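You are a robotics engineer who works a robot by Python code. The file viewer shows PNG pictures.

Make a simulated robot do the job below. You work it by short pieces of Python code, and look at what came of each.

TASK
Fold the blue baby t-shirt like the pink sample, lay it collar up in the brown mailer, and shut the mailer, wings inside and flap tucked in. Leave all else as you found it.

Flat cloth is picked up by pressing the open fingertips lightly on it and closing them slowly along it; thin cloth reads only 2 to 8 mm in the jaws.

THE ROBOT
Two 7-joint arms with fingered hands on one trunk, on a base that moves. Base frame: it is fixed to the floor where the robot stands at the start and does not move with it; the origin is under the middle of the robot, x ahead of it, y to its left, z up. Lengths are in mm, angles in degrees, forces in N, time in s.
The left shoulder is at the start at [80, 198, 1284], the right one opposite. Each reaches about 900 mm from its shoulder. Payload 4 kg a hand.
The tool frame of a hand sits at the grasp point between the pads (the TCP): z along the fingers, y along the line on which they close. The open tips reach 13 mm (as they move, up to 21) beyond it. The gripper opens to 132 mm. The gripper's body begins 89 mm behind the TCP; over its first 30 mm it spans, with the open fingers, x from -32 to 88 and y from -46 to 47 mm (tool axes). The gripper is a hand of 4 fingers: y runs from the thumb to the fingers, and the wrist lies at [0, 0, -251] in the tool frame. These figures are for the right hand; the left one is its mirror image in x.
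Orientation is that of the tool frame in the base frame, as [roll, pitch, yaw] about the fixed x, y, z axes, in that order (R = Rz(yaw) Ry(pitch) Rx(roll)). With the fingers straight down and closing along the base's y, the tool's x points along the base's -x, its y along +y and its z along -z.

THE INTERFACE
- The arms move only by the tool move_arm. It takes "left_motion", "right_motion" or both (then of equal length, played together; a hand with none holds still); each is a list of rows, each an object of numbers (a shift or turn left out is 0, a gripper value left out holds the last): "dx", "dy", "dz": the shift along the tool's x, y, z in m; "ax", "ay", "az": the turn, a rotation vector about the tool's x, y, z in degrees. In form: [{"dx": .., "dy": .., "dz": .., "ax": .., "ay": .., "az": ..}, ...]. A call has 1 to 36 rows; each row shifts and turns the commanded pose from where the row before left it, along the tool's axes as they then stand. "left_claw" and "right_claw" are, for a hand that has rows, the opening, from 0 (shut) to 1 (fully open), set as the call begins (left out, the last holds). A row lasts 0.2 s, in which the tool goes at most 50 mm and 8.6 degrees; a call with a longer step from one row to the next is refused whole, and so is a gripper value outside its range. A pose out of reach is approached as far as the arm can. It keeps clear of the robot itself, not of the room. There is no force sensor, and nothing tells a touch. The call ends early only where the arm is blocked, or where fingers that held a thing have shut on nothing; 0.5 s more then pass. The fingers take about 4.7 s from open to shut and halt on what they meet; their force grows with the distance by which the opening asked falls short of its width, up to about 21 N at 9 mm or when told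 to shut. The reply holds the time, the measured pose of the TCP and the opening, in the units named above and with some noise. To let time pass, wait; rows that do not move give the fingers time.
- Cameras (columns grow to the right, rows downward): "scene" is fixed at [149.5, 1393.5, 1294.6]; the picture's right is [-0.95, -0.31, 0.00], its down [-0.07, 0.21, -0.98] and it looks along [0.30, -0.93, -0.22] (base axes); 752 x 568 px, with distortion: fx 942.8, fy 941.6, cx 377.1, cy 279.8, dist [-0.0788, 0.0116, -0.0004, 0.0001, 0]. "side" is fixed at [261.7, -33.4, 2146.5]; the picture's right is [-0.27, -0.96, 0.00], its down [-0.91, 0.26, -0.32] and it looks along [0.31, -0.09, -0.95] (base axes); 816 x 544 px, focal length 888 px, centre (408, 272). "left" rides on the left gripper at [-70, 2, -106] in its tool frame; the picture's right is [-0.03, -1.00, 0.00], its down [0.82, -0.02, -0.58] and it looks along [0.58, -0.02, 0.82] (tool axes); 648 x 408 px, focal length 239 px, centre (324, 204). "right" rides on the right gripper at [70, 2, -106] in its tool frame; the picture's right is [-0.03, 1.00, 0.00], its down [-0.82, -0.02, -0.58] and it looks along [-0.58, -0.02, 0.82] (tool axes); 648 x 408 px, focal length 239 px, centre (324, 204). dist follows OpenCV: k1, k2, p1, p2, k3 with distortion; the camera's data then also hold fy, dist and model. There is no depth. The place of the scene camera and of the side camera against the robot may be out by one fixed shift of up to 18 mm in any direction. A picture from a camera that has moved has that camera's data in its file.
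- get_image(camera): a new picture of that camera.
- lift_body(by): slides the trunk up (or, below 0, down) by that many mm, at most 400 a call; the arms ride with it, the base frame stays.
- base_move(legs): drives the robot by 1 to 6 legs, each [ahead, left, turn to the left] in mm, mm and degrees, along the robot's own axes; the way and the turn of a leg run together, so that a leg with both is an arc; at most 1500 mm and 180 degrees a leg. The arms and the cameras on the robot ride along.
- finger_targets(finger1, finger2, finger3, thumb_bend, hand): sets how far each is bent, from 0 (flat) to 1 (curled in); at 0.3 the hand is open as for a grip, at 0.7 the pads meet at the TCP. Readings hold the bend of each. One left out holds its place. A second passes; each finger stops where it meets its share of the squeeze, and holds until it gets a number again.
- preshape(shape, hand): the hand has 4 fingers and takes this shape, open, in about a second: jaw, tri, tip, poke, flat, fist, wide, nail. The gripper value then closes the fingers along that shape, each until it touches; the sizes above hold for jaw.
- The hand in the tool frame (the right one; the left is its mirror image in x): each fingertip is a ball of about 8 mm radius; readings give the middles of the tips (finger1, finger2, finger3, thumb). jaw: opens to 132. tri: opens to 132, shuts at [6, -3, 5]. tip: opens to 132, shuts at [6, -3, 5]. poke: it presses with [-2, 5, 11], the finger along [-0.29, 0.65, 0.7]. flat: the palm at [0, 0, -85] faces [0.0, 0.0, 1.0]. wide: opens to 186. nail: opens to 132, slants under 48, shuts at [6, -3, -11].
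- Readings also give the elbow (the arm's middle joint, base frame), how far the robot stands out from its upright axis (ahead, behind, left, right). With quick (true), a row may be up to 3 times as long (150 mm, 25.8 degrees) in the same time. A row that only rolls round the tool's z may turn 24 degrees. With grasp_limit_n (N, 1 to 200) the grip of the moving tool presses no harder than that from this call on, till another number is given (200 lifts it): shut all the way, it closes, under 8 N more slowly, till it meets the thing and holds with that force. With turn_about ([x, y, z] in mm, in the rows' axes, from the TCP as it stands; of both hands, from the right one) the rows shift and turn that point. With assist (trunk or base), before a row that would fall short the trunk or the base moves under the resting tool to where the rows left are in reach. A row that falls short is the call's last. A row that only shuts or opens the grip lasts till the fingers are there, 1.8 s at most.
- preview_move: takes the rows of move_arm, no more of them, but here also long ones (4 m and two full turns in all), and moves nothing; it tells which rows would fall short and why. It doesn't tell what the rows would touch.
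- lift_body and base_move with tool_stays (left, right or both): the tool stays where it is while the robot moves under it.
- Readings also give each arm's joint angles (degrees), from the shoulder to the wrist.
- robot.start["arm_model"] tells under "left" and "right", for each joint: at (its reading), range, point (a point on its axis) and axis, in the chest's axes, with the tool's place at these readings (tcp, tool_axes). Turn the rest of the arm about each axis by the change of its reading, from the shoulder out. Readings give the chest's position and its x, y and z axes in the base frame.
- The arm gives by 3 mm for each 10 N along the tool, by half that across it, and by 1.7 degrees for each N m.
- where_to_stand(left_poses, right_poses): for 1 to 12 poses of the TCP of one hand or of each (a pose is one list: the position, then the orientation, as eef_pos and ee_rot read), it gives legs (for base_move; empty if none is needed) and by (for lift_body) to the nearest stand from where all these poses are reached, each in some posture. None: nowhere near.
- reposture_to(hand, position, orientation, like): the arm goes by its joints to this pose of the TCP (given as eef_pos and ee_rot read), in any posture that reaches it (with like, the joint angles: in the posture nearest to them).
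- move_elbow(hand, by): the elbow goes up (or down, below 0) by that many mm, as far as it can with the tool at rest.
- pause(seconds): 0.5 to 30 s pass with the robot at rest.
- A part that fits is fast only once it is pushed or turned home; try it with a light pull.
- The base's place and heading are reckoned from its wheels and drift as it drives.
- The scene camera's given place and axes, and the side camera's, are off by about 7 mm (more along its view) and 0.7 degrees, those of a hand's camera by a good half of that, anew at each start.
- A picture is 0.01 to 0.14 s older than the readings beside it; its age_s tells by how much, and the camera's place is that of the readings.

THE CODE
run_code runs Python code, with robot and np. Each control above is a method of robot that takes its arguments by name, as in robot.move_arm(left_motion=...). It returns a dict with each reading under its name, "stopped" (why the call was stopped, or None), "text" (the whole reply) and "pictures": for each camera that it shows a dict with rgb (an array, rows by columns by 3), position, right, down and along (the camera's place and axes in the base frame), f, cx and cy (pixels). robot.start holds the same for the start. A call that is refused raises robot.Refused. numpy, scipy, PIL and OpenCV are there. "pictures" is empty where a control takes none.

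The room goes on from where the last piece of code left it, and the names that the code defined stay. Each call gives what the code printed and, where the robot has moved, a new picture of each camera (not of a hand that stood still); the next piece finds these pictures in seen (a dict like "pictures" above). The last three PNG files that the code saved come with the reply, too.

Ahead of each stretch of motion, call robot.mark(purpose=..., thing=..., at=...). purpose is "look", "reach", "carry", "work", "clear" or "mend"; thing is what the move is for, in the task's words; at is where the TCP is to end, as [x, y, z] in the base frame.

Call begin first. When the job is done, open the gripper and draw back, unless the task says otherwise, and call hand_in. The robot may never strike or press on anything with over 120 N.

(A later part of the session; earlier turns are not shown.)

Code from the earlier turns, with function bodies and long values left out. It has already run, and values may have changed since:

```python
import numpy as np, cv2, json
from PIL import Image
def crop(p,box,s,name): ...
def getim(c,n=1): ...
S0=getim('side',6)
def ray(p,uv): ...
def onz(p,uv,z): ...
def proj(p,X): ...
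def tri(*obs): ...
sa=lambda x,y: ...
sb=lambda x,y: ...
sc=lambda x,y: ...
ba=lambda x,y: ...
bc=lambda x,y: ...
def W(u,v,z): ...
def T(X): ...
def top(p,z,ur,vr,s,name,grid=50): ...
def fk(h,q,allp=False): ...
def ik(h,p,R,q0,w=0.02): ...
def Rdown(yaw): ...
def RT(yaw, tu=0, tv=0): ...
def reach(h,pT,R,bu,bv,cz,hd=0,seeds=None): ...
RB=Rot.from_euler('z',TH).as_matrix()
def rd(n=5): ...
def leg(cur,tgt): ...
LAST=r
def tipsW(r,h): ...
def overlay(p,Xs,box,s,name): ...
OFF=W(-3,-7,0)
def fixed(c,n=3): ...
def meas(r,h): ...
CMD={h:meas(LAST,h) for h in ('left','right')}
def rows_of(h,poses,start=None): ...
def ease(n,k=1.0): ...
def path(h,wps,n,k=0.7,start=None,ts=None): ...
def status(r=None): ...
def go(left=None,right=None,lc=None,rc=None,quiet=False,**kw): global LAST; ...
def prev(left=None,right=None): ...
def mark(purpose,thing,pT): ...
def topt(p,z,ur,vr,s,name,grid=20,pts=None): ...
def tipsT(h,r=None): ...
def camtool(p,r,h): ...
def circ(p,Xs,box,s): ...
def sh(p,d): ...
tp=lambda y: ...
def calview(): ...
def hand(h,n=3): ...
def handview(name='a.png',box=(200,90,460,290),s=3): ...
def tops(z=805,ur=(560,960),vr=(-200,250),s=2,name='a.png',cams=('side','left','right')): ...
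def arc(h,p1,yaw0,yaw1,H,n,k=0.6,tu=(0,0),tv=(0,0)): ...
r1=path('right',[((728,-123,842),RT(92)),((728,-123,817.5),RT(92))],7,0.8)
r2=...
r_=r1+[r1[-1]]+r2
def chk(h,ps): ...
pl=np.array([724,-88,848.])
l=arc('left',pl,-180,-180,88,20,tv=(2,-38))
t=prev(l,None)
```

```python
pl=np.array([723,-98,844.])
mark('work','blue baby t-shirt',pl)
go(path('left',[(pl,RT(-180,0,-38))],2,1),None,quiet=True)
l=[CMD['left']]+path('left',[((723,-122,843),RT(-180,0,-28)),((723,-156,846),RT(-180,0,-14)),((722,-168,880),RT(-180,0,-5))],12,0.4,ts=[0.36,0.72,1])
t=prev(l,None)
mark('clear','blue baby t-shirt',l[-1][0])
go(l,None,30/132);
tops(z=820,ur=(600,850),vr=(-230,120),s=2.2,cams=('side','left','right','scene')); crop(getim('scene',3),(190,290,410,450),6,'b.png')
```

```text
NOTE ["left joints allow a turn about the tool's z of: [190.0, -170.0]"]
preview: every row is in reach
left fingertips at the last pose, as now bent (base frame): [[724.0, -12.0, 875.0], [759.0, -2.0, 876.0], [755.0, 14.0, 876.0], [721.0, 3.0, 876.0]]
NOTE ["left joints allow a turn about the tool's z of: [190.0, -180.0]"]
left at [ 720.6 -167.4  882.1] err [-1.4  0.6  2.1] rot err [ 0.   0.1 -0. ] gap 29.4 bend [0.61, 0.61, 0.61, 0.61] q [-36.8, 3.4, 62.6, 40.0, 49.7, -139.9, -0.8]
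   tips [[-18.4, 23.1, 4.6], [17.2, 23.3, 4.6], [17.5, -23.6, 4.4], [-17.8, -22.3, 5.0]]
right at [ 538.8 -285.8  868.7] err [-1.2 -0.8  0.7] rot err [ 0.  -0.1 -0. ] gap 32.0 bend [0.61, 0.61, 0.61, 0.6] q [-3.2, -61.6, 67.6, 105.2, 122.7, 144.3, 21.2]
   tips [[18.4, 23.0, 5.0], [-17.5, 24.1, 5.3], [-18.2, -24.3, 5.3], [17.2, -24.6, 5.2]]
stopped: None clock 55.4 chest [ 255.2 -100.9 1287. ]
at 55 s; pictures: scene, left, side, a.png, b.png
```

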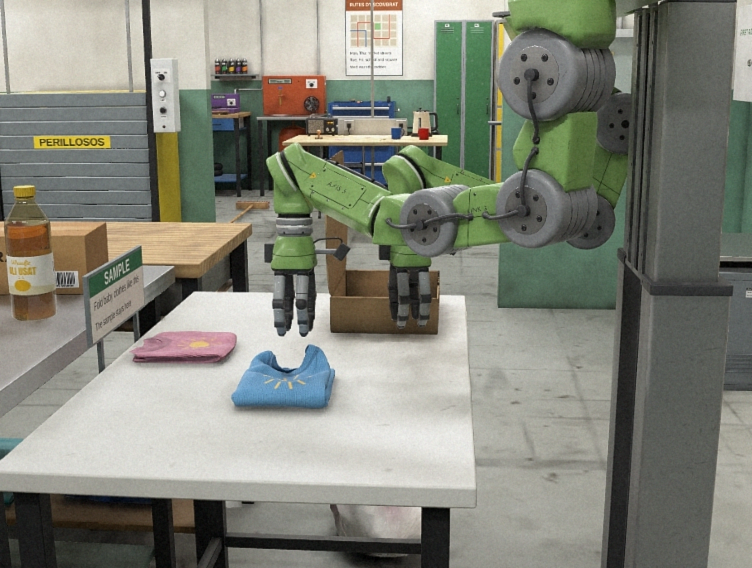

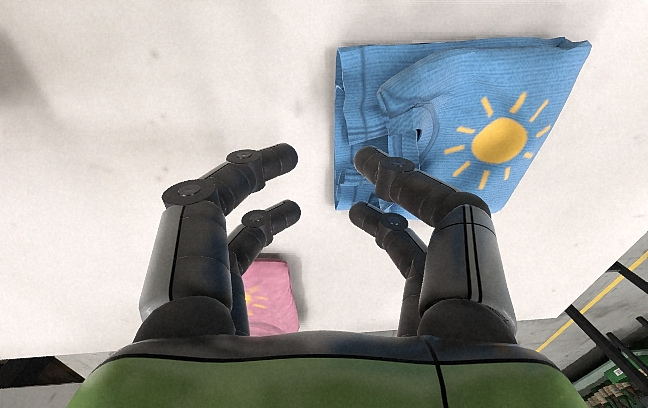

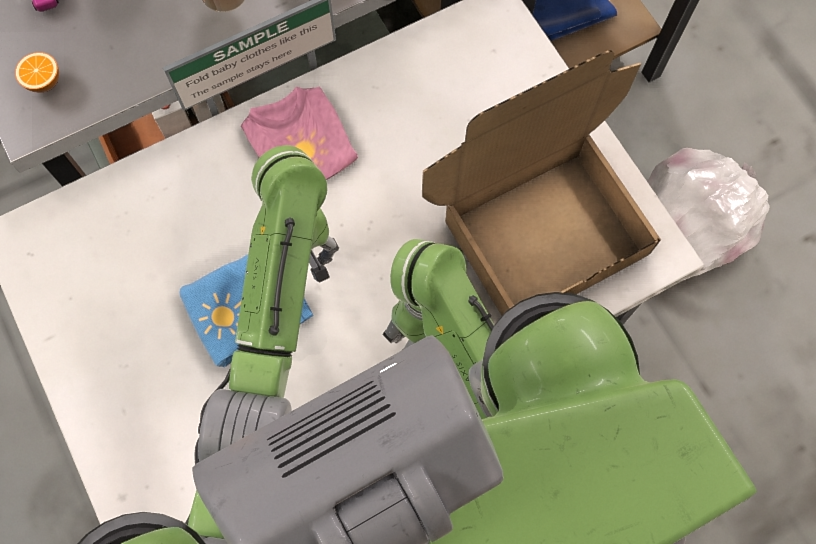

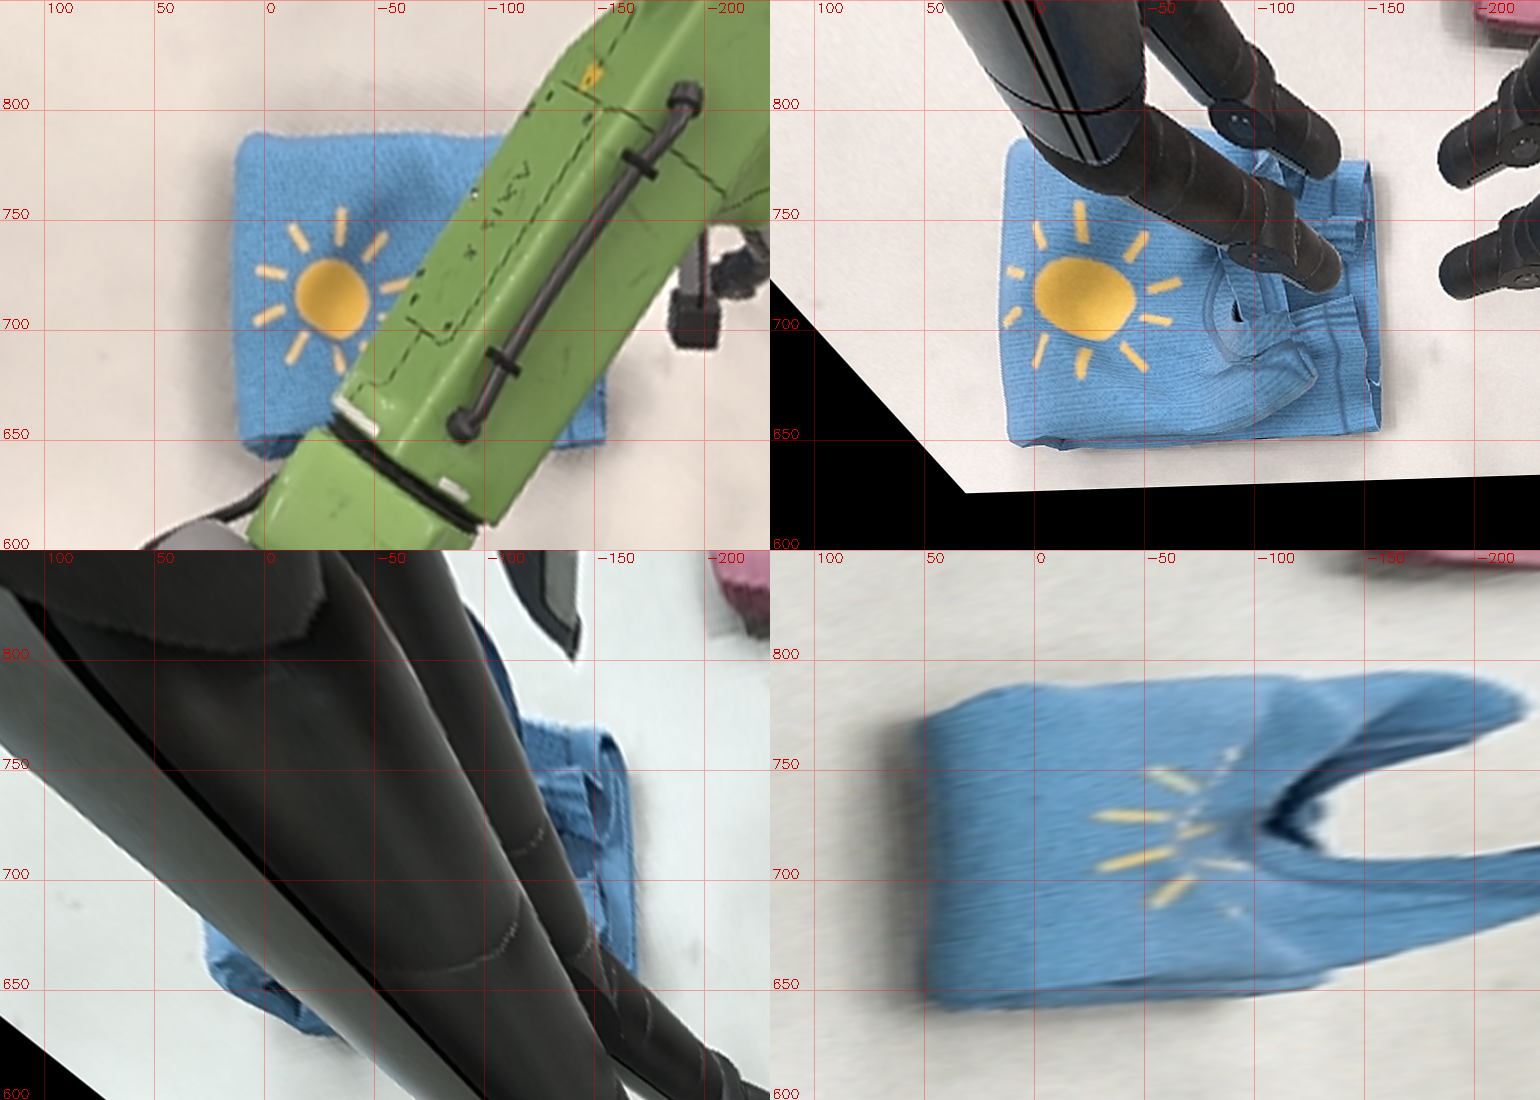

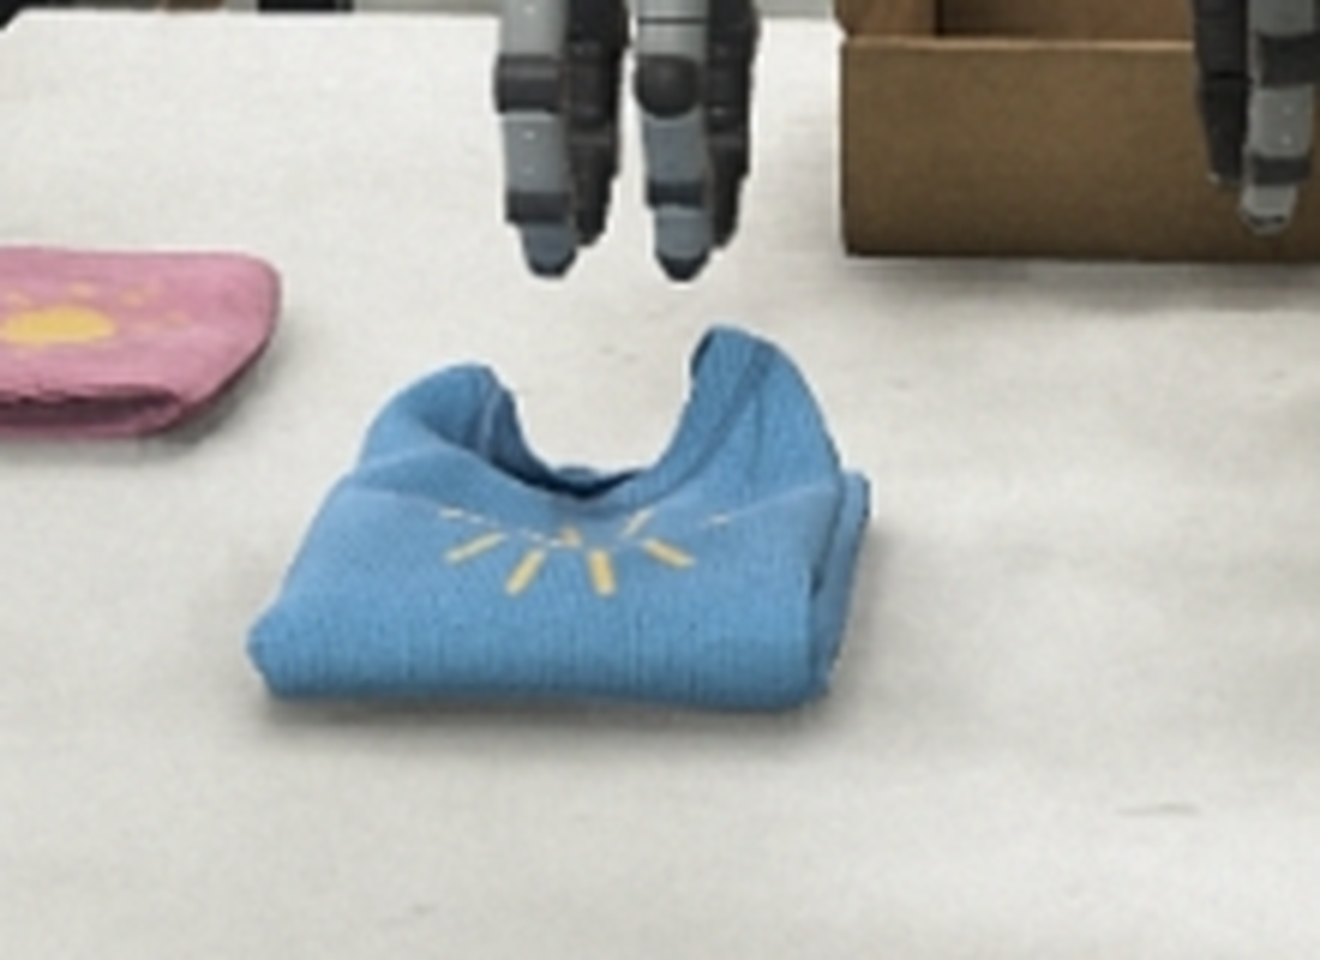

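```python
Lh=hand('left',4); Cc=fixed('scene',4); Rh=hand('right',4)
crop(Lh,(320,20,600,240),5,'a.png'); crop(Cc,(225,330,345,420),10,'b.png'); crop(Rh,(360,270,600,370),6,'c.png')
```

```text
at 55 s; pictures: a.png, b.png, c.png
```

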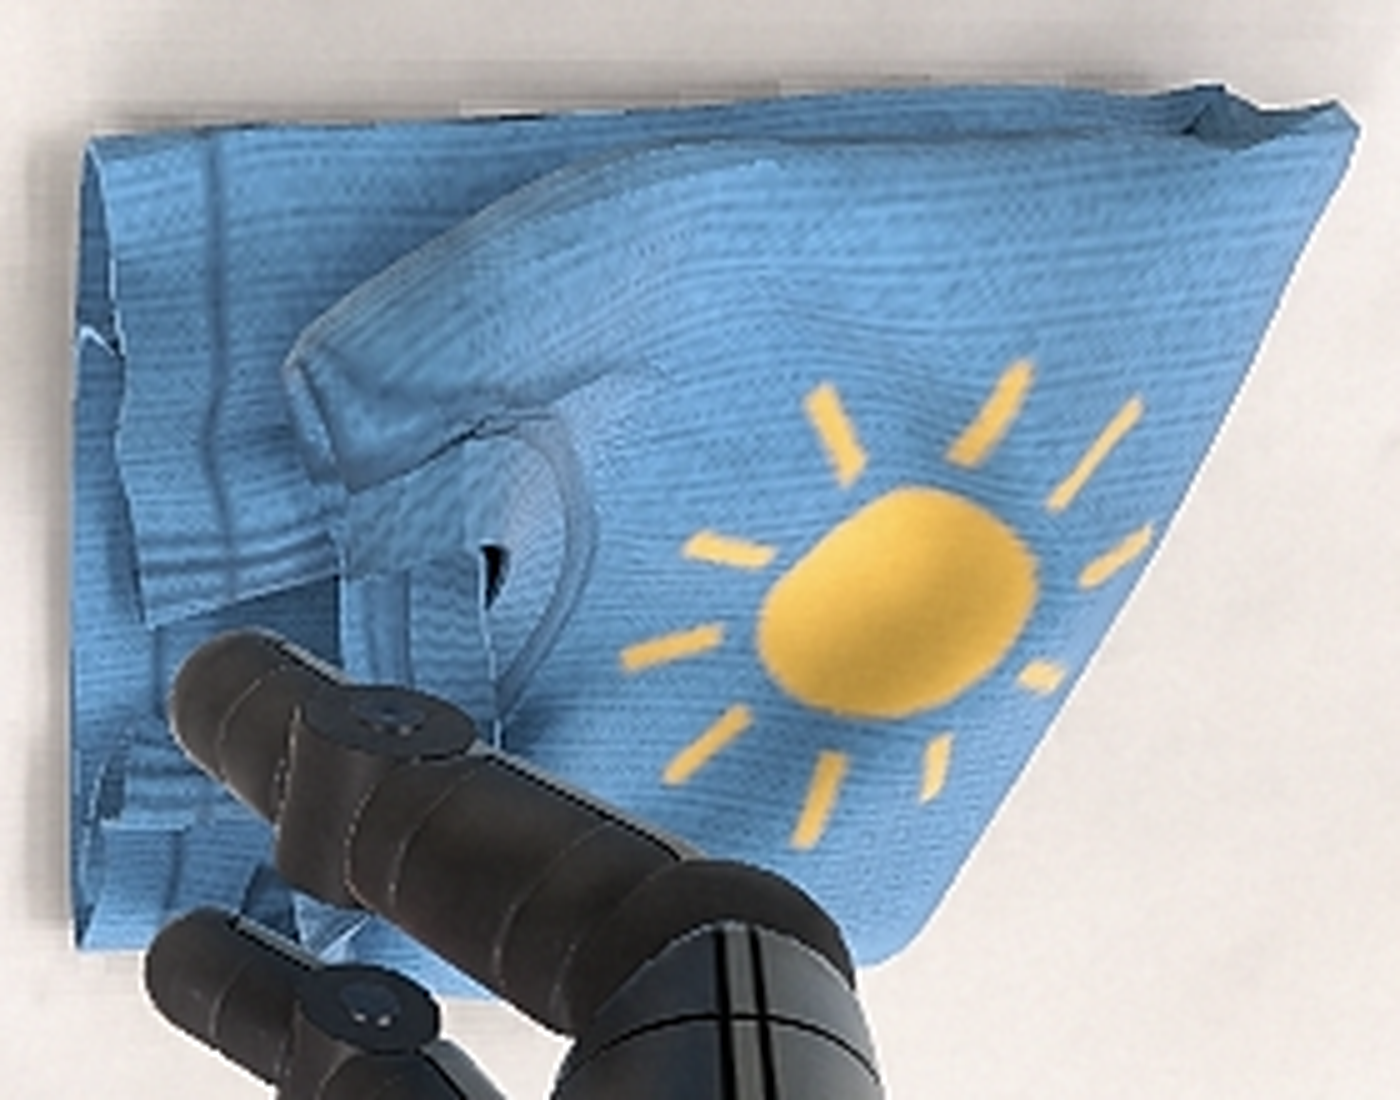

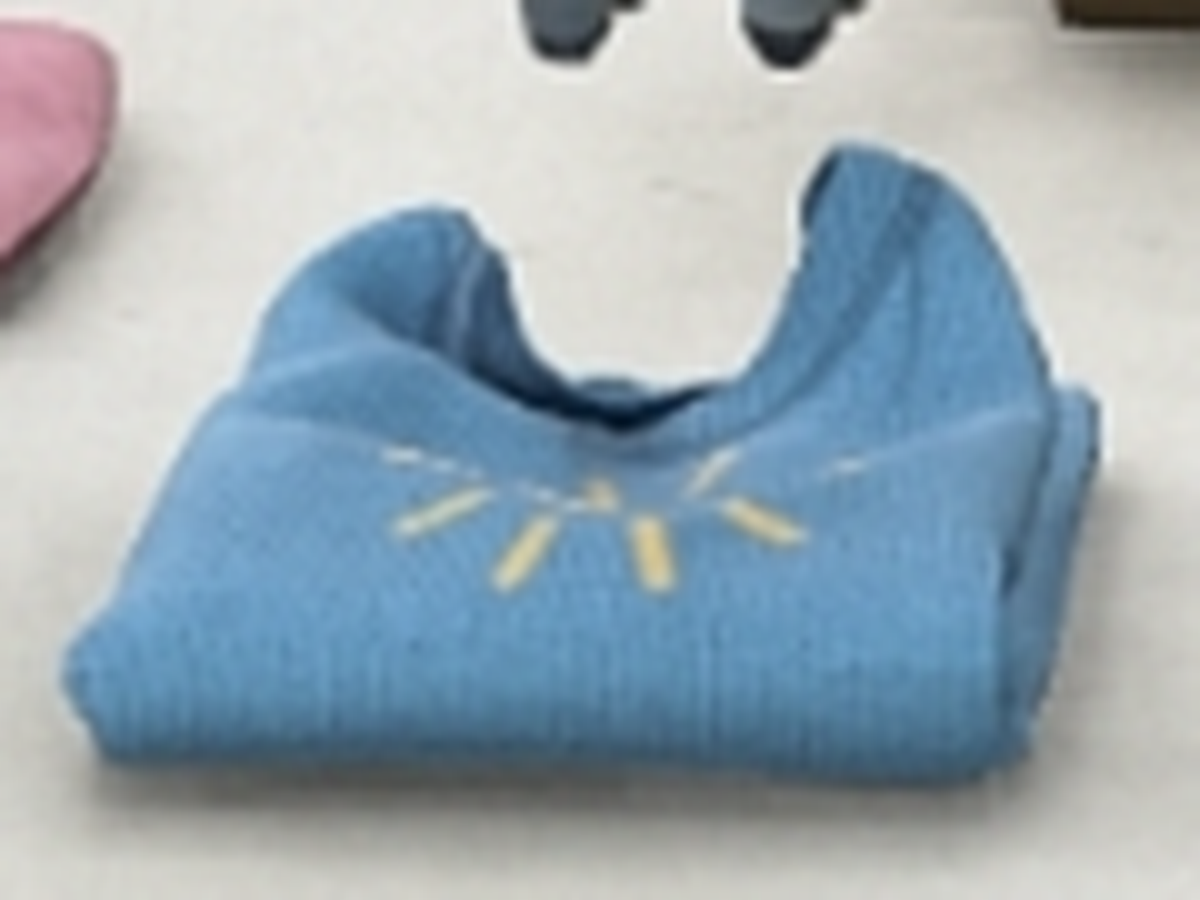

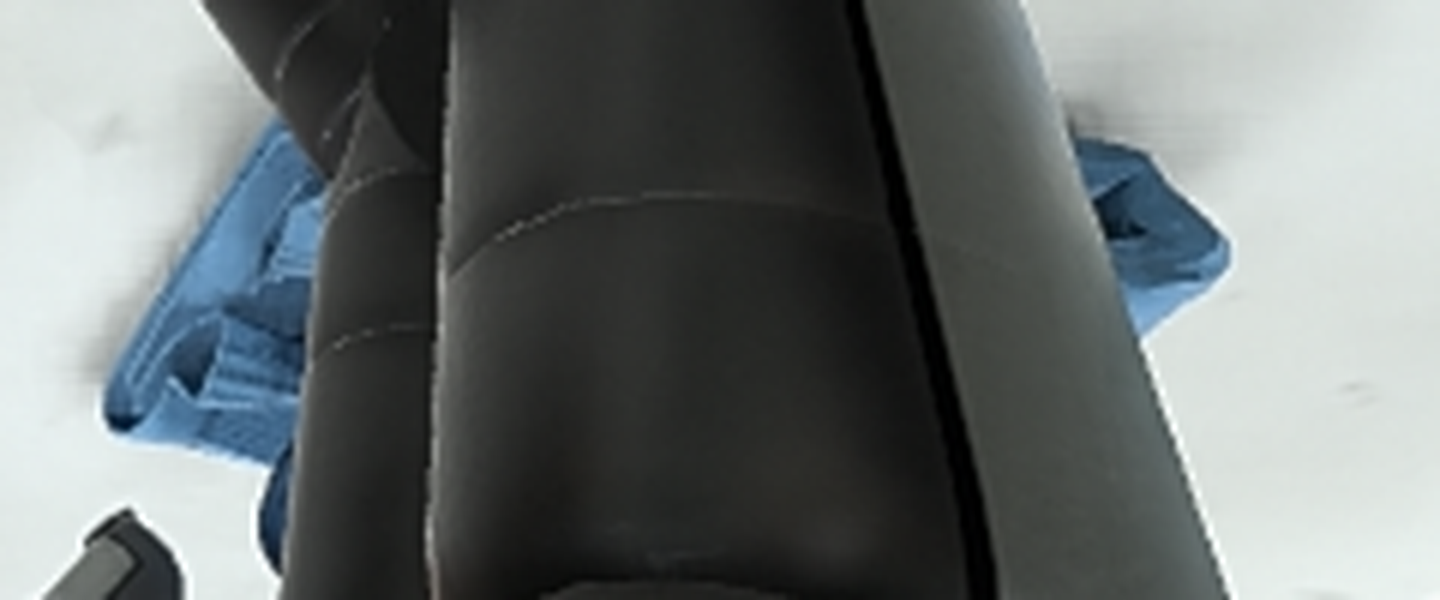

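```python
la=lambda x,y:(320+x/5,20+y/5); cb=lambda x,y:(225+x/10,330+y/10)
for nm,a,b in [('near tip',la(345,490),cb(835,150)),('near shoulder',la(288,365),cb(930,170)),('far?',la(300,905),cb(450,210)),('far2',la(315,955),cb(450,210)),('neck front',la(590,540),cb(620,455)),('fold near corner',la(1355,125),cb(1000,720)),('sun',la(900,600),cb(600,505))]:
    X,e=tri((Lh,a),(Cc,b)); print(nm,T(X),e)
for z in (815,825): print(z,T(onz(Lh,la(345,620),z)),T(onz(Lh,la(490,620),z)),T(onz(Lh,la(75,600),803)))
```

```text
near tip [ 689.3 -130.3  858.3] [3.6, 3.6]
near shoulder [ 676.  -137.7  853.6] [2.5, 2.5]
far? [ 752.3 -122.4  848.4] [2.6, 2.6]
far2 [ 755.  -120.5  851.2] [1.2, 1.2]
neck front [711.4 -76.6 822. ] [8.2, 8.2]
fold near corner [648.1  14.6 816.1] [1.3, 1.3]
sun [711.8 -31.6 830.8] [2.5, 2.5]
815 [ 717.6 -111.3  815. ] [717.8 -87.3 815. ] [ 718.4 -152.9  803. ]
825 [ 713.7 -115.2  825. ] [713.9 -92.6 825. ] [ 718.4 -152.9  803. ]
at 55 s; pictures: none, as the robot has not moved
```

```python
l=path('left',[((720,-110,886),RT(-135)),((719,-78,872),RT(-100)),((719,-77,854),RT(-90))],14,0.3,ts=[0.48,0.86,1])
chk('left',l); prev(l,None)
mark('reach','blue baby t-shirt',l[-1][0])
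go(l,None,54/132,quiet=True)
l=path('left',[((719,-104,849),RT(-90)),((719,-121,837),RT(-90)),((719,-127,820.5),RT(-90))],9,0.6)
mark('work','blue baby t-shirt',l[-1][0])
go(l,None,78/132);
crop(getim('left',3),(150,40,500,340),4,'a.png'); crop(getim('scene',3),(190,290,410,450),6,'b.png')
```

```text
left 14 max step 9.1 max turn 7.7
preview: every row is in reach
left fingertips at the last pose, as now bent (base frame): [[742.0, 78.0, 851.0], [734.0, 113.0, 851.0], [689.0, 103.0, 851.0], [698.0, 68.0, 851.0]]
NOTE ["left joints allow a turn about the tool's z of: [270.0, -100.0]"]
NOTE ["left joints allow a turn about the tool's z of: [260.0, -110.0]"]
left at [ 717.5 -126.6  823.8] err [-1.5  0.4  3.3] rot err [ 0.1 -0.1 -0. ] gap 77.5 bend [0.47, 0.46, 0.47, 0.47] q [-30.6, -10.1, 73.5, 33.4, 40.4, -119.3, 70.8]
   tips [[-18.5, 47.4, 4.7], [17.9, 47.0, 4.6], [18.4, -46.6, 5.4], [-18.3, -46.5, 5.6]]
right at [ 538.6 -285.7  868.8] err [-1.4 -0.7  0.8] rot err [ 0.  -0.1 -0. ] gap 32.0 bend [0.61, 0.61, 0.61, 0.6] q [-3.2, -62.1, 68.5, 105.2, 122.2, 145.0, 20.7]
   tips [[18.4, 23.0, 5.0], [-17.5, 24.1, 5.3], [-18.2, -24.3, 5.3], [17.2, -24.6, 5.2]]
stopped: None clock 60.8 chest [ 255.1 -100.7 1283.7]
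at 62 s; pictures: scene, left, side, a.png, b.png
```

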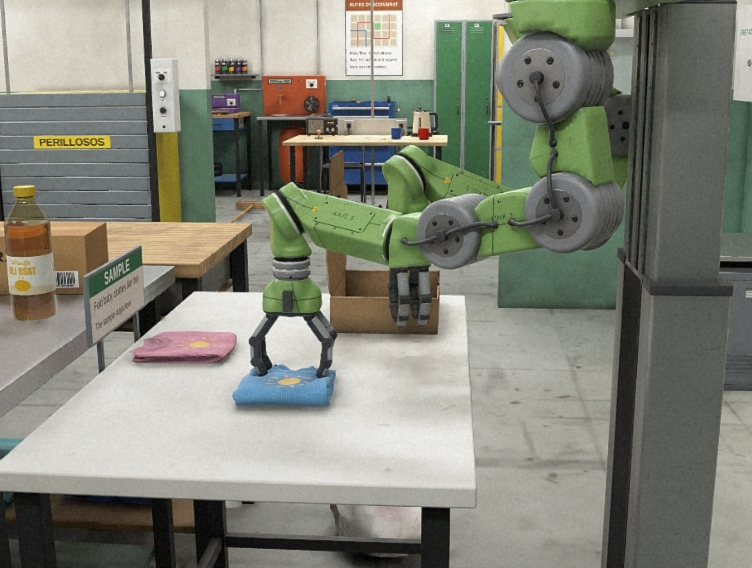

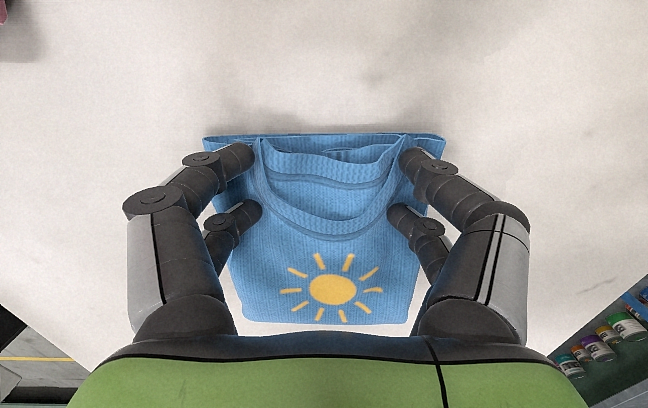

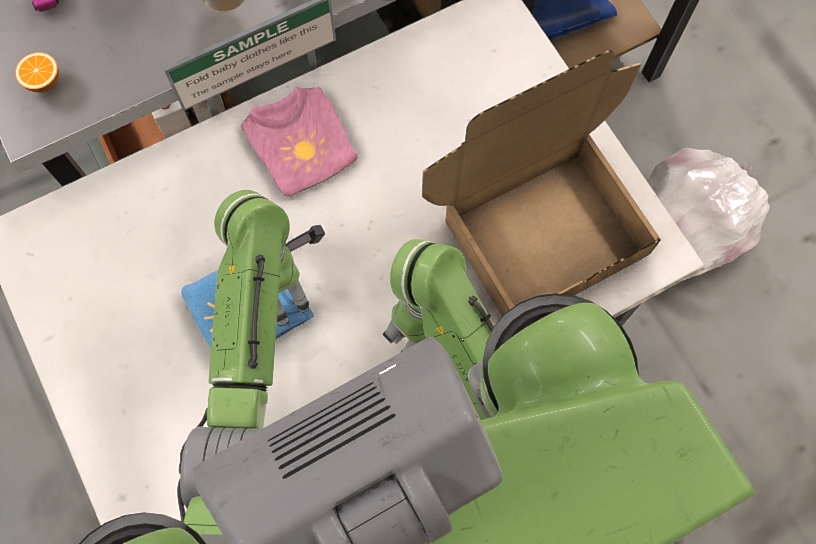

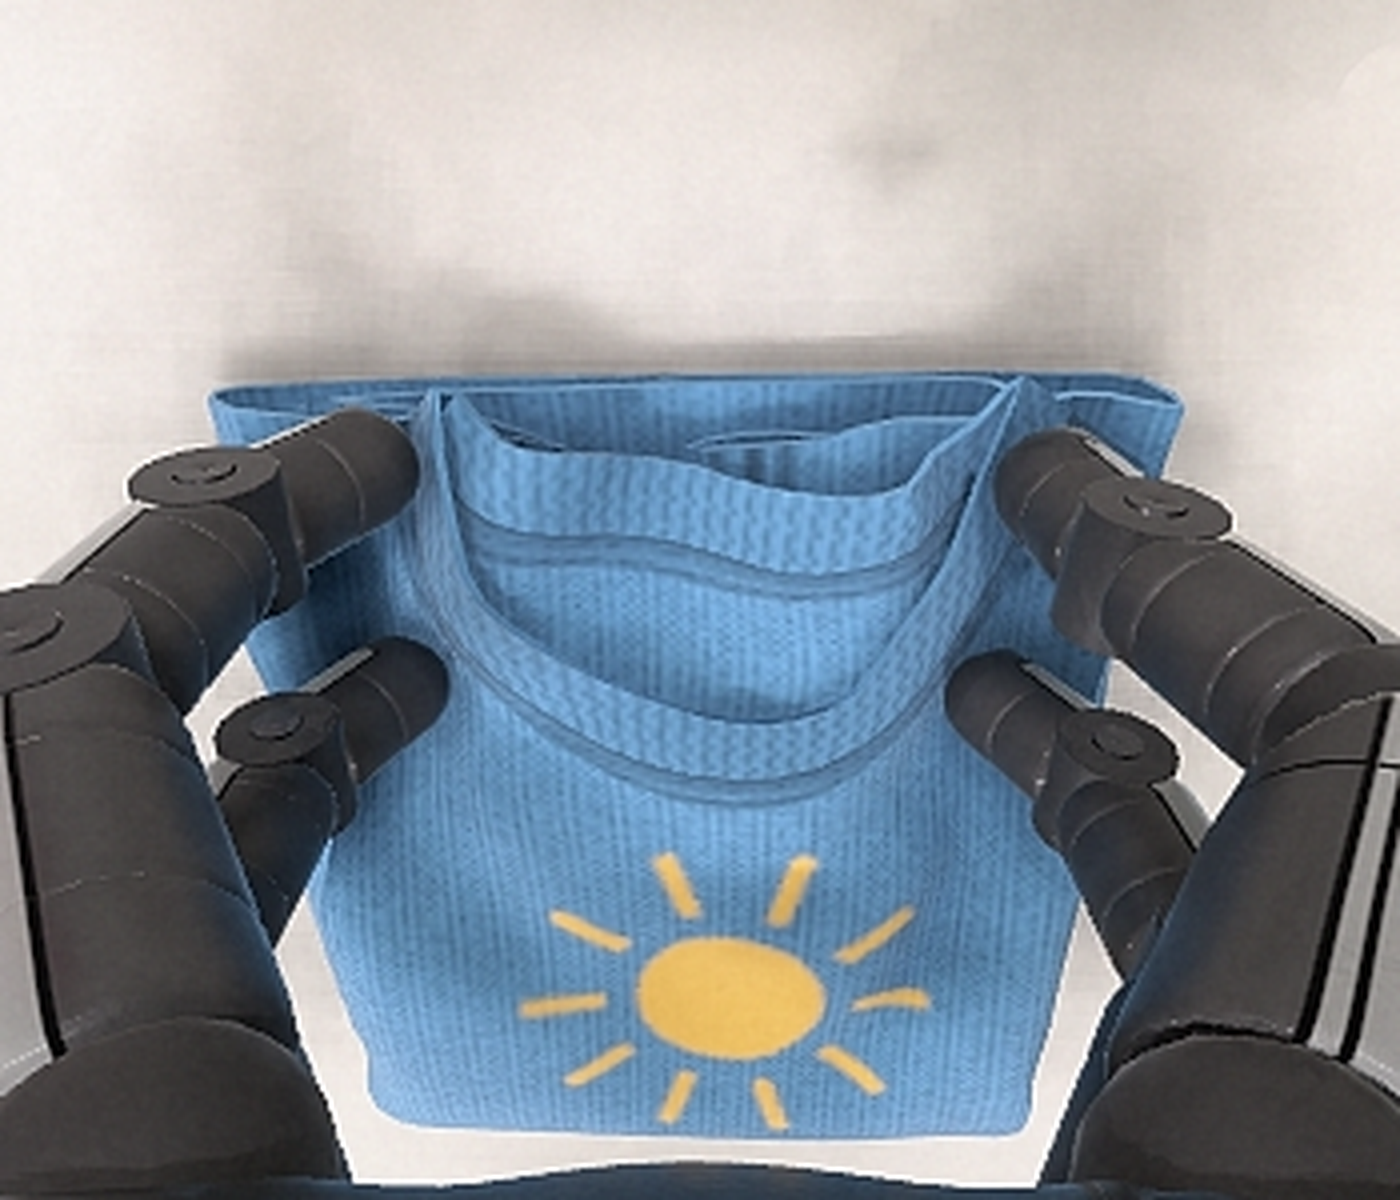

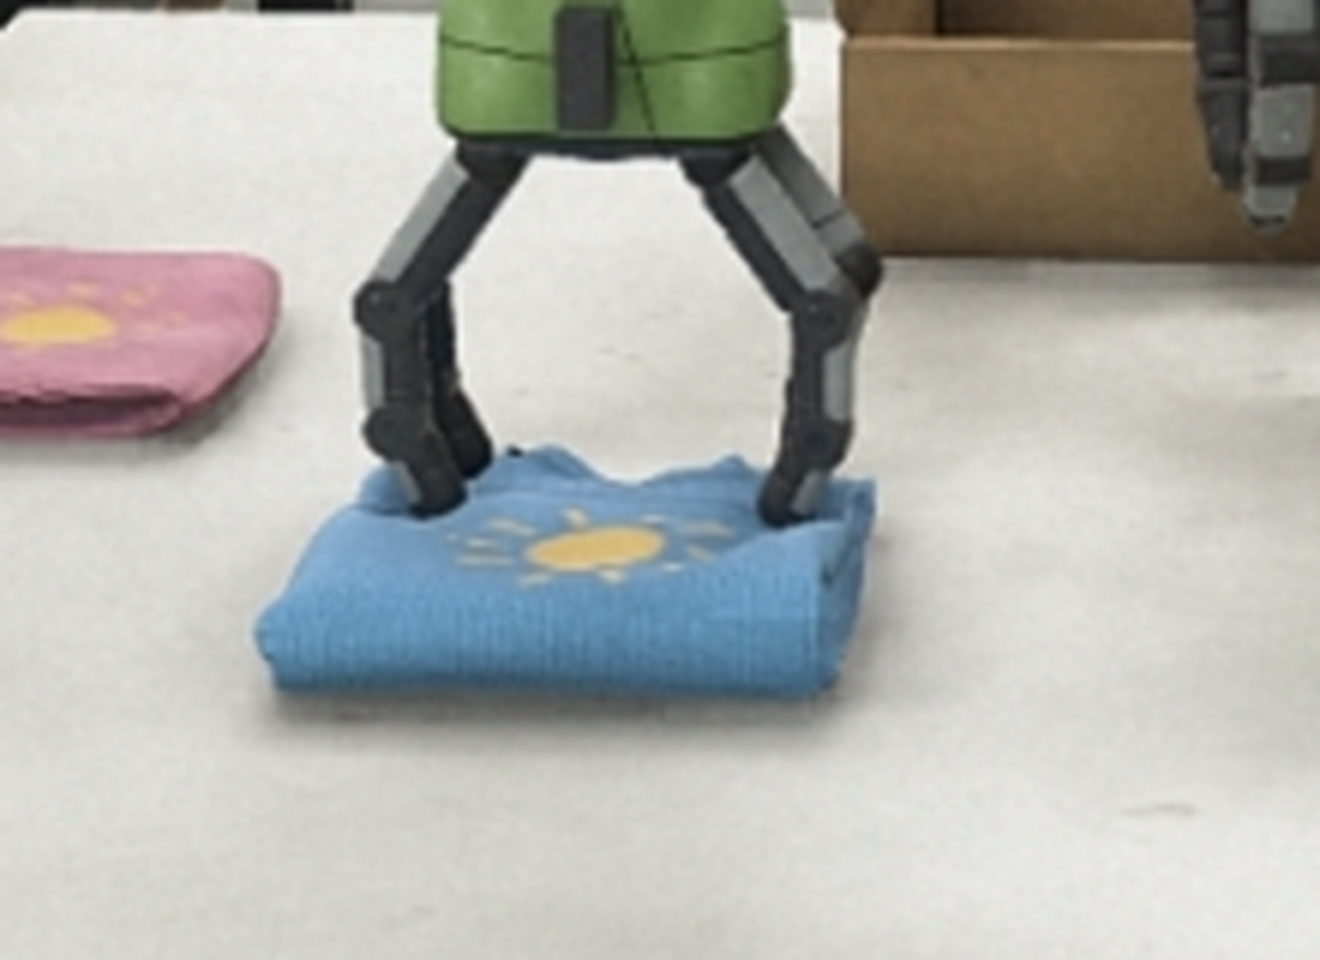

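```python
l=path('left',[((718,-126,850),RT(-91)),((700,-20,905),RT(-135)),((630,170,960),RT(-215))],22,0.4,ts=[0.16,0.48,1])
pr=np.array([718,-10,852.])
r_=[CMD['right']]*8+path('right',[((650,-130,885),RT(7)),(pr,RT(0,0,4))],14,0.7)
chk('left',l); chk('right',r_); t=prev(l,r_)
if 'every row is in reach' in t:
    mark('reach','blue baby t-shirt',pr)
    go(l,r_);
    a=topt(hand('right'),815,(620,820),(-190,60),3,'a.png',20,tipsT('right')); b=topt(fixed('side'),815,(620,820),(-190,60),3,'a.png',20,tipsT('right'))
    Image.fromarray(np.hstack([a,b])).save('a.png'); crop(getim('scene',3),(120,290,360,430),6,'b.png')
```

```text
left 22 max step 25.1 max turn 8.4
right 22 max step 31.6 max turn 1.7
preview: left hand would fall short: row 18, 19, 21, 22 (row 18: joint 3, 6 at its end (1 is at the shoulder); short by 9.0 mm and 3.0 degrees; the last pose is in reach with the trunk moved by 100.0 mm; with assist the robot looks for a place from which the rows are in reach)
left fingertips at the last pose, as now bent (base frame): [[538.0, 273.0, 956.0], [572.0, 260.0, 957.0], [606.0, 347.0, 957.0], [573.0, 361.0, 957.0]]
right fingertips at the last pose, as now bent (base frame): [[677.0, 174.0, 847.0], [712.0, 182.0, 847.0], [723.0, 136.0, 850.0], [688.0, 127.0, 850.0]]
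at 62 s; pictures: scene, side
```

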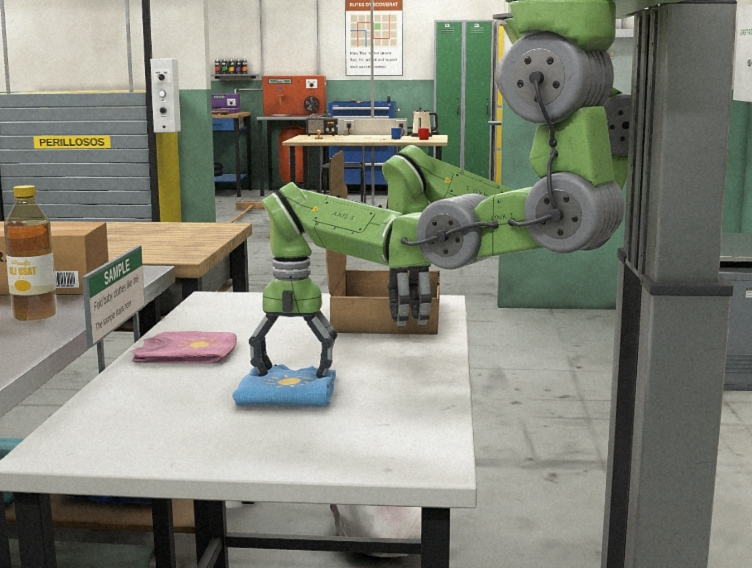

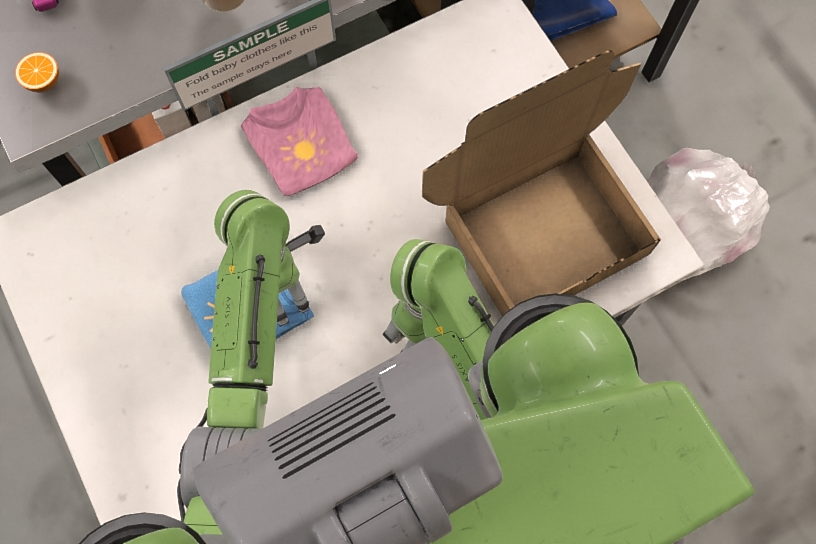

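```python
def okpose(h,p,R,seeds):
    best=(None,1e9)
    for q0 in seeds:
        q,e=ik(h,np.array(p,float),R,np.array(q0,float))
        if e<best[1]: best=(q,e)
        if e<1: break
    return best
for tu in (0,-15):
    print('tilt',tu)
    for dz in (100,50,0,-50,-100,-150,-250,-300,-350):
        row=''
        for r in range(200,640,40):
            R=RT(0,tu); p=np.array([79+r,-198,dz])+251*R[:,2]
            q,e=okpose('right',p,R,[[0,-20,70,60,125,140,20],[0,30,70,10,125,140,20]]); row+=' ok ' if e<1.5 else ' -- '
        print('%5d'%dz,row)
print(list(range(200,640,40)))
def plane(p,O,ex,ey,xr,yr,s,name=None,grid=20):
    xs=np.arange(xr[0],xr[1],1/s); ys=np.arange(yr[1],yr[0],-1/s); xx,yy=np.meshgrid(xs,ys)
    Xt=np.array(O,float)+xx.reshape(-1,1)*np.array(ex,float)+yy.reshape(-1,1)*np.array(ey,float)
    q=proj(p,Xt@RB.T).reshape(len(ys),len(xs),2).astype(np.float32)
    im=cv2.remap(p['rgb'],q[...,0],q[...,1],cv2.INTER_CUBIC); ov=im.copy()
    for x in range(int(np.ceil(xr[0]/grid))*grid,int(xr[1])+1,grid):
        a=int((x-xr[0])*s); cv2.line(ov,(a,0),(a,im.shape[0]),(255,0,0),1)
        for I in (im,ov): cv2.putText(I,str(x),(a+2,12),0,0.45,(255,0,0),1)
    for y in range(int(np.ceil(yr[0]/grid))*grid,int(yr[1])+1,grid):
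        a=int((yr[1]-y)*s); cv2.line(ov,(0,a),(im.shape[1],a),(255,0,0),1)
        for I in (im,ov): cv2.putText(I,str(y),(2,a-2),0,0.45,(255,0,0),1)
    im=cv2.addWeighted(im,0.75,ov,0.25,0)
    if name: Image.fromarray(im).save(name)
    return im
S0o=dict(S0); S0o['position']=S0['position']+OFF
plane(S0o,(691,0,0),(0,-1,0),(0,0,1),(340,760),(790,1160),3,'a.png');
```

```text
tilt 0
  100  --  --  --  --  --  --  --  --  --  ok  ok 
   50  --  --  --  --  --  --  --  ok  ok  ok  ok 
    0  --  --  --  --  --  --  --  ok  ok  ok  ok 
  -50  --  --  --  --  --  --  ok  ok  ok  ok  ok 
 -100  --  ok  ok  ok  ok  ok  ok  ok  ok  ok  ok 
 -150  ok  ok  ok  ok  ok  ok  ok  ok  ok  ok  ok 
 -250  ok  ok  ok  ok  ok  ok  ok  ok  ok  ok  -- 
 -300  ok  ok  ok  ok  ok  ok  ok  ok  ok  ok  -- 
 -350  ok  ok  ok  ok  ok  ok  ok  ok  ok  --  -- 
tilt -15
  100  --  --  --  --  --  --  ok  ok  ok  ok  ok 
   50  --  --  --  --  --  --  ok  ok  ok  ok  ok 
    0  --  --  --  --  ok  ok  ok  ok  ok  ok  ok 
  -50  ok  ok  ok  ok  ok  ok  ok  ok  ok  ok  ok 
 -100  ok  ok  ok  ok  ok  ok  ok  ok  ok  ok  ok 
 -150  ok  ok  ok  ok  ok  ok  ok  ok  ok  ok  ok 
 -250  ok  ok  ok  ok  ok  ok  ok  ok  ok  ok  -- 
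 -300  ok  ok  ok  ok  ok  ok  ok  ok  ok  ok  -- 
 -350  ok  ok  ok  ok  ok  ok  ok  ok  ok  --  -- 
[200, 240, 280, 320, 360, 400, 440, 480, 520, 560, 600]
at 62 s; pictures: a.png
```

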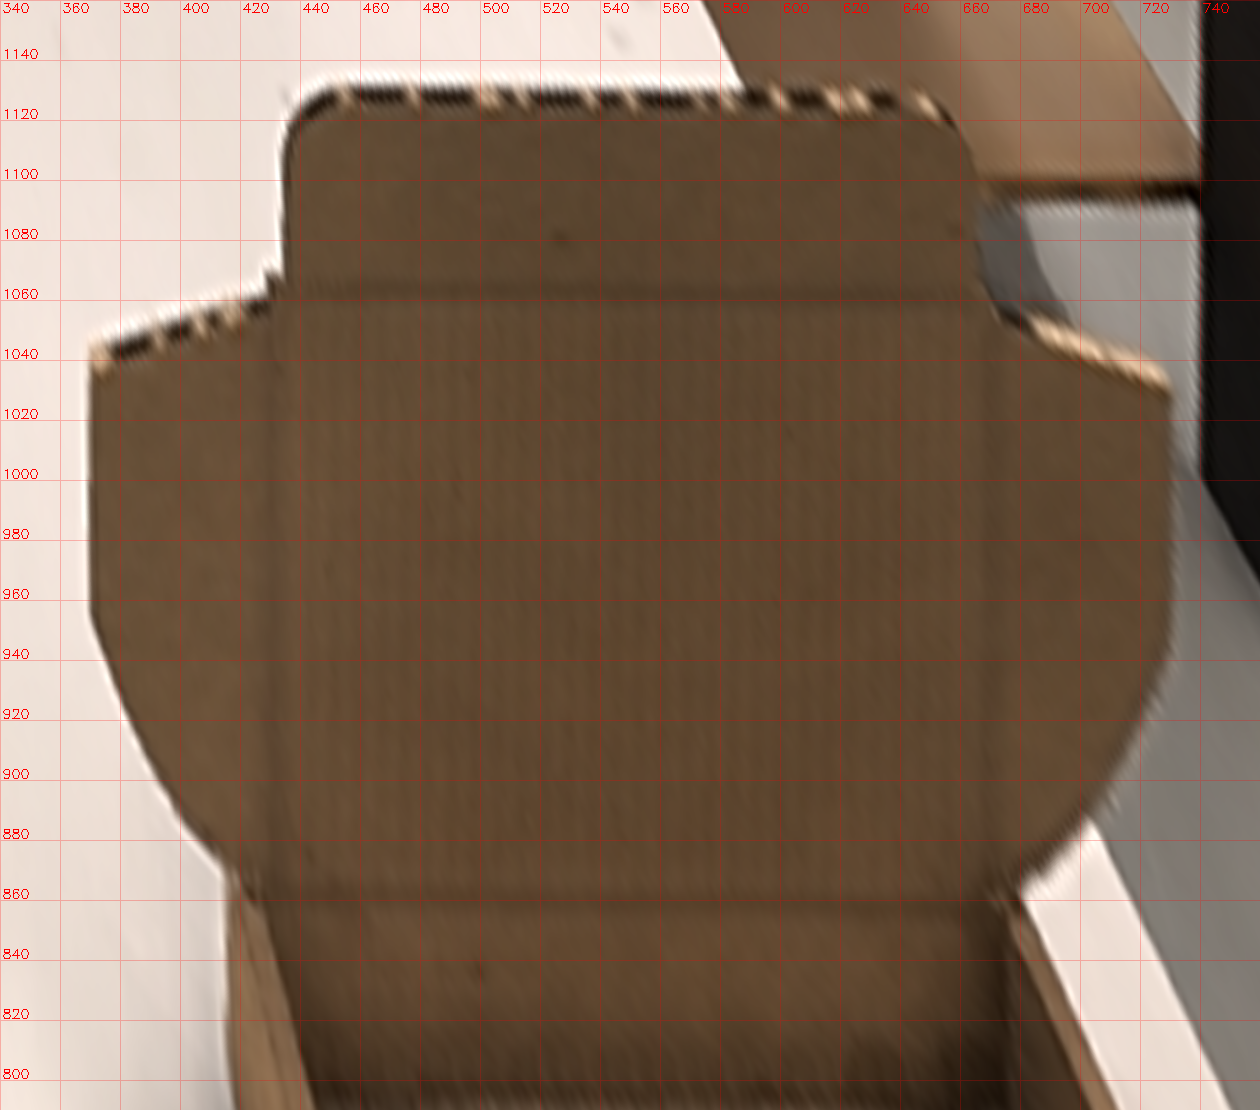

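```python
z0=LAST['chest position'][2]
mark('clear','blue baby t-shirt',CMD['left'][0]+[0,0,125])
r=robot.lift_body(by=125); LAST=r
dz=r['chest position'][2]-z0; print('rose',dz,r['trunk travel left (down, up)'])
for h in CMD: CMD[h]=(CMD[h][0]+[0,0,dz],CMD[h][1])
status()
l=path('left',[((690,20,985),RT(-150)),((640,170,1030),RT(-215))],20,0.4)
pr=np.array([718,-10,852.])
r_=[CMD['right']]*5+path('right',[((650,-120,925),RT(7)),(pr,RT(0,0,4))],15,0.7)
chk('left',l); chk('right',r_); t=prev(l,r_)
if 'every row is in reach' in t:
    mark('reach','blue baby t-shirt',pr)
    go(l,r_);
    a=topt(hand('right'),815,(620,820),(-190,60),3,'a.png',20,tipsT('right')); b=topt(fixed('side'),815,(620,820),(-190,60),3,'a.png',20,tipsT('right'))
    Image.fromarray(np.hstack([a,b])).save('a.png'); crop(getim('scene',3),(120,290,360,430),6,'b.png')
```

```text
rose 122.89999999999986 [-818.0, 22.0]
left at [ 718.  -126.5  947.2] err [-1.   0.5  3.8] rot err [ 0.  -0.1 -0. ] gap 78.5 bend [0.47, 0.46, 0.46, 0.47] q [-30.5, -10.2, 73.5, 33.6, 40.5, -119.4, 70.8]
   tips [[-18.5, 47.4, 4.7], [17.9, 47.0, 4.6], [18.4, -46.6, 5.4], [-18.3, -46.5, 5.6]]
right at [ 539.4 -286.2  993.5] err [-0.6 -1.2  2.6] rot err [ 0.  -0.1 -0. ] gap 32.0 bend [0.61, 0.61, 0.61, 0.6] q [-3.1, -62.9, 69.7, 104.6, 122.4, 144.7, 20.7]
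   tips [[18.4, 23.0, 5.0], [-17.5, 24.1, 5.3], [-18.2, -24.3, 5.3], [17.2, -24.6, 5.2]]
stopped: None clock 63.6 chest [ 255.6 -100.8 1406.6]
left 20 max step 19.1 max turn 7.5
right 20 max step 31.9 max turn 1.6
preview: every row is in reach
left fingertips at the last pose, as now bent (base frame): [[548.0, 276.0, 1029.0], [581.0, 263.0, 1029.0], [616.0, 350.0, 1029.0], [583.0, 363.0, 1029.0]]
right fingertips at the last pose, as now bent (base frame): [[677.0, 174.0, 849.0], [712.0, 182.0, 849.0], [724.0, 136.0, 852.0], [688.0, 127.0, 852.0]]
NOTE ["left joints allow a turn about the tool's z of: [130.0, -40.0]", "right joints allow a turn about the tool's z of: [90.0, -260.0]", "stopped in row 19 (left hand): the arm was blocked (arm near the robot's body); the commanded pose is now the measured one"]
left at [ 651.7  136.1 1024. ] err [ 11.7 -33.9  -6. ] rot err [-0.1 -0.5 15.1] gap 78.5 bend [0.47, 0.46, 0.46, 0.47] q [6.8, -40.5, 81.2, 75.5, 66.8, -155.6, -50.2]
   tips [[-18.5, 47.4, 4.7], [17.9, 47.0, 4.6], [18.4, -46.6, 5.4], [-18.3, -46.5, 5.6]]
right at [694.4 -47.  883.2] err [-23.6 -37.   31.2] rot err [0.7 0.3 2.2] gap 32.0 bend [0.6, 0.61, 0.61, 0.6] q [-36.1, 2.9, 34.5, 61.1, 133.5, 125.2, 79.8]
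   tips [[18.4, 23.0, 5.0], [-17.5, 24.1, 5.3], [-18.2, -24.3, 5.3], [17.2, -24.6, 5.2]]
stopped: stopped in row 19 (left hand): the arm was blocked (arm near the robot's body); the commanded pose is now the measured one clock 68.0 chest [ 255.5 -100.1 1405. ]
at 68 s; pictures: scene, right, left, side, a.png, b.png
```

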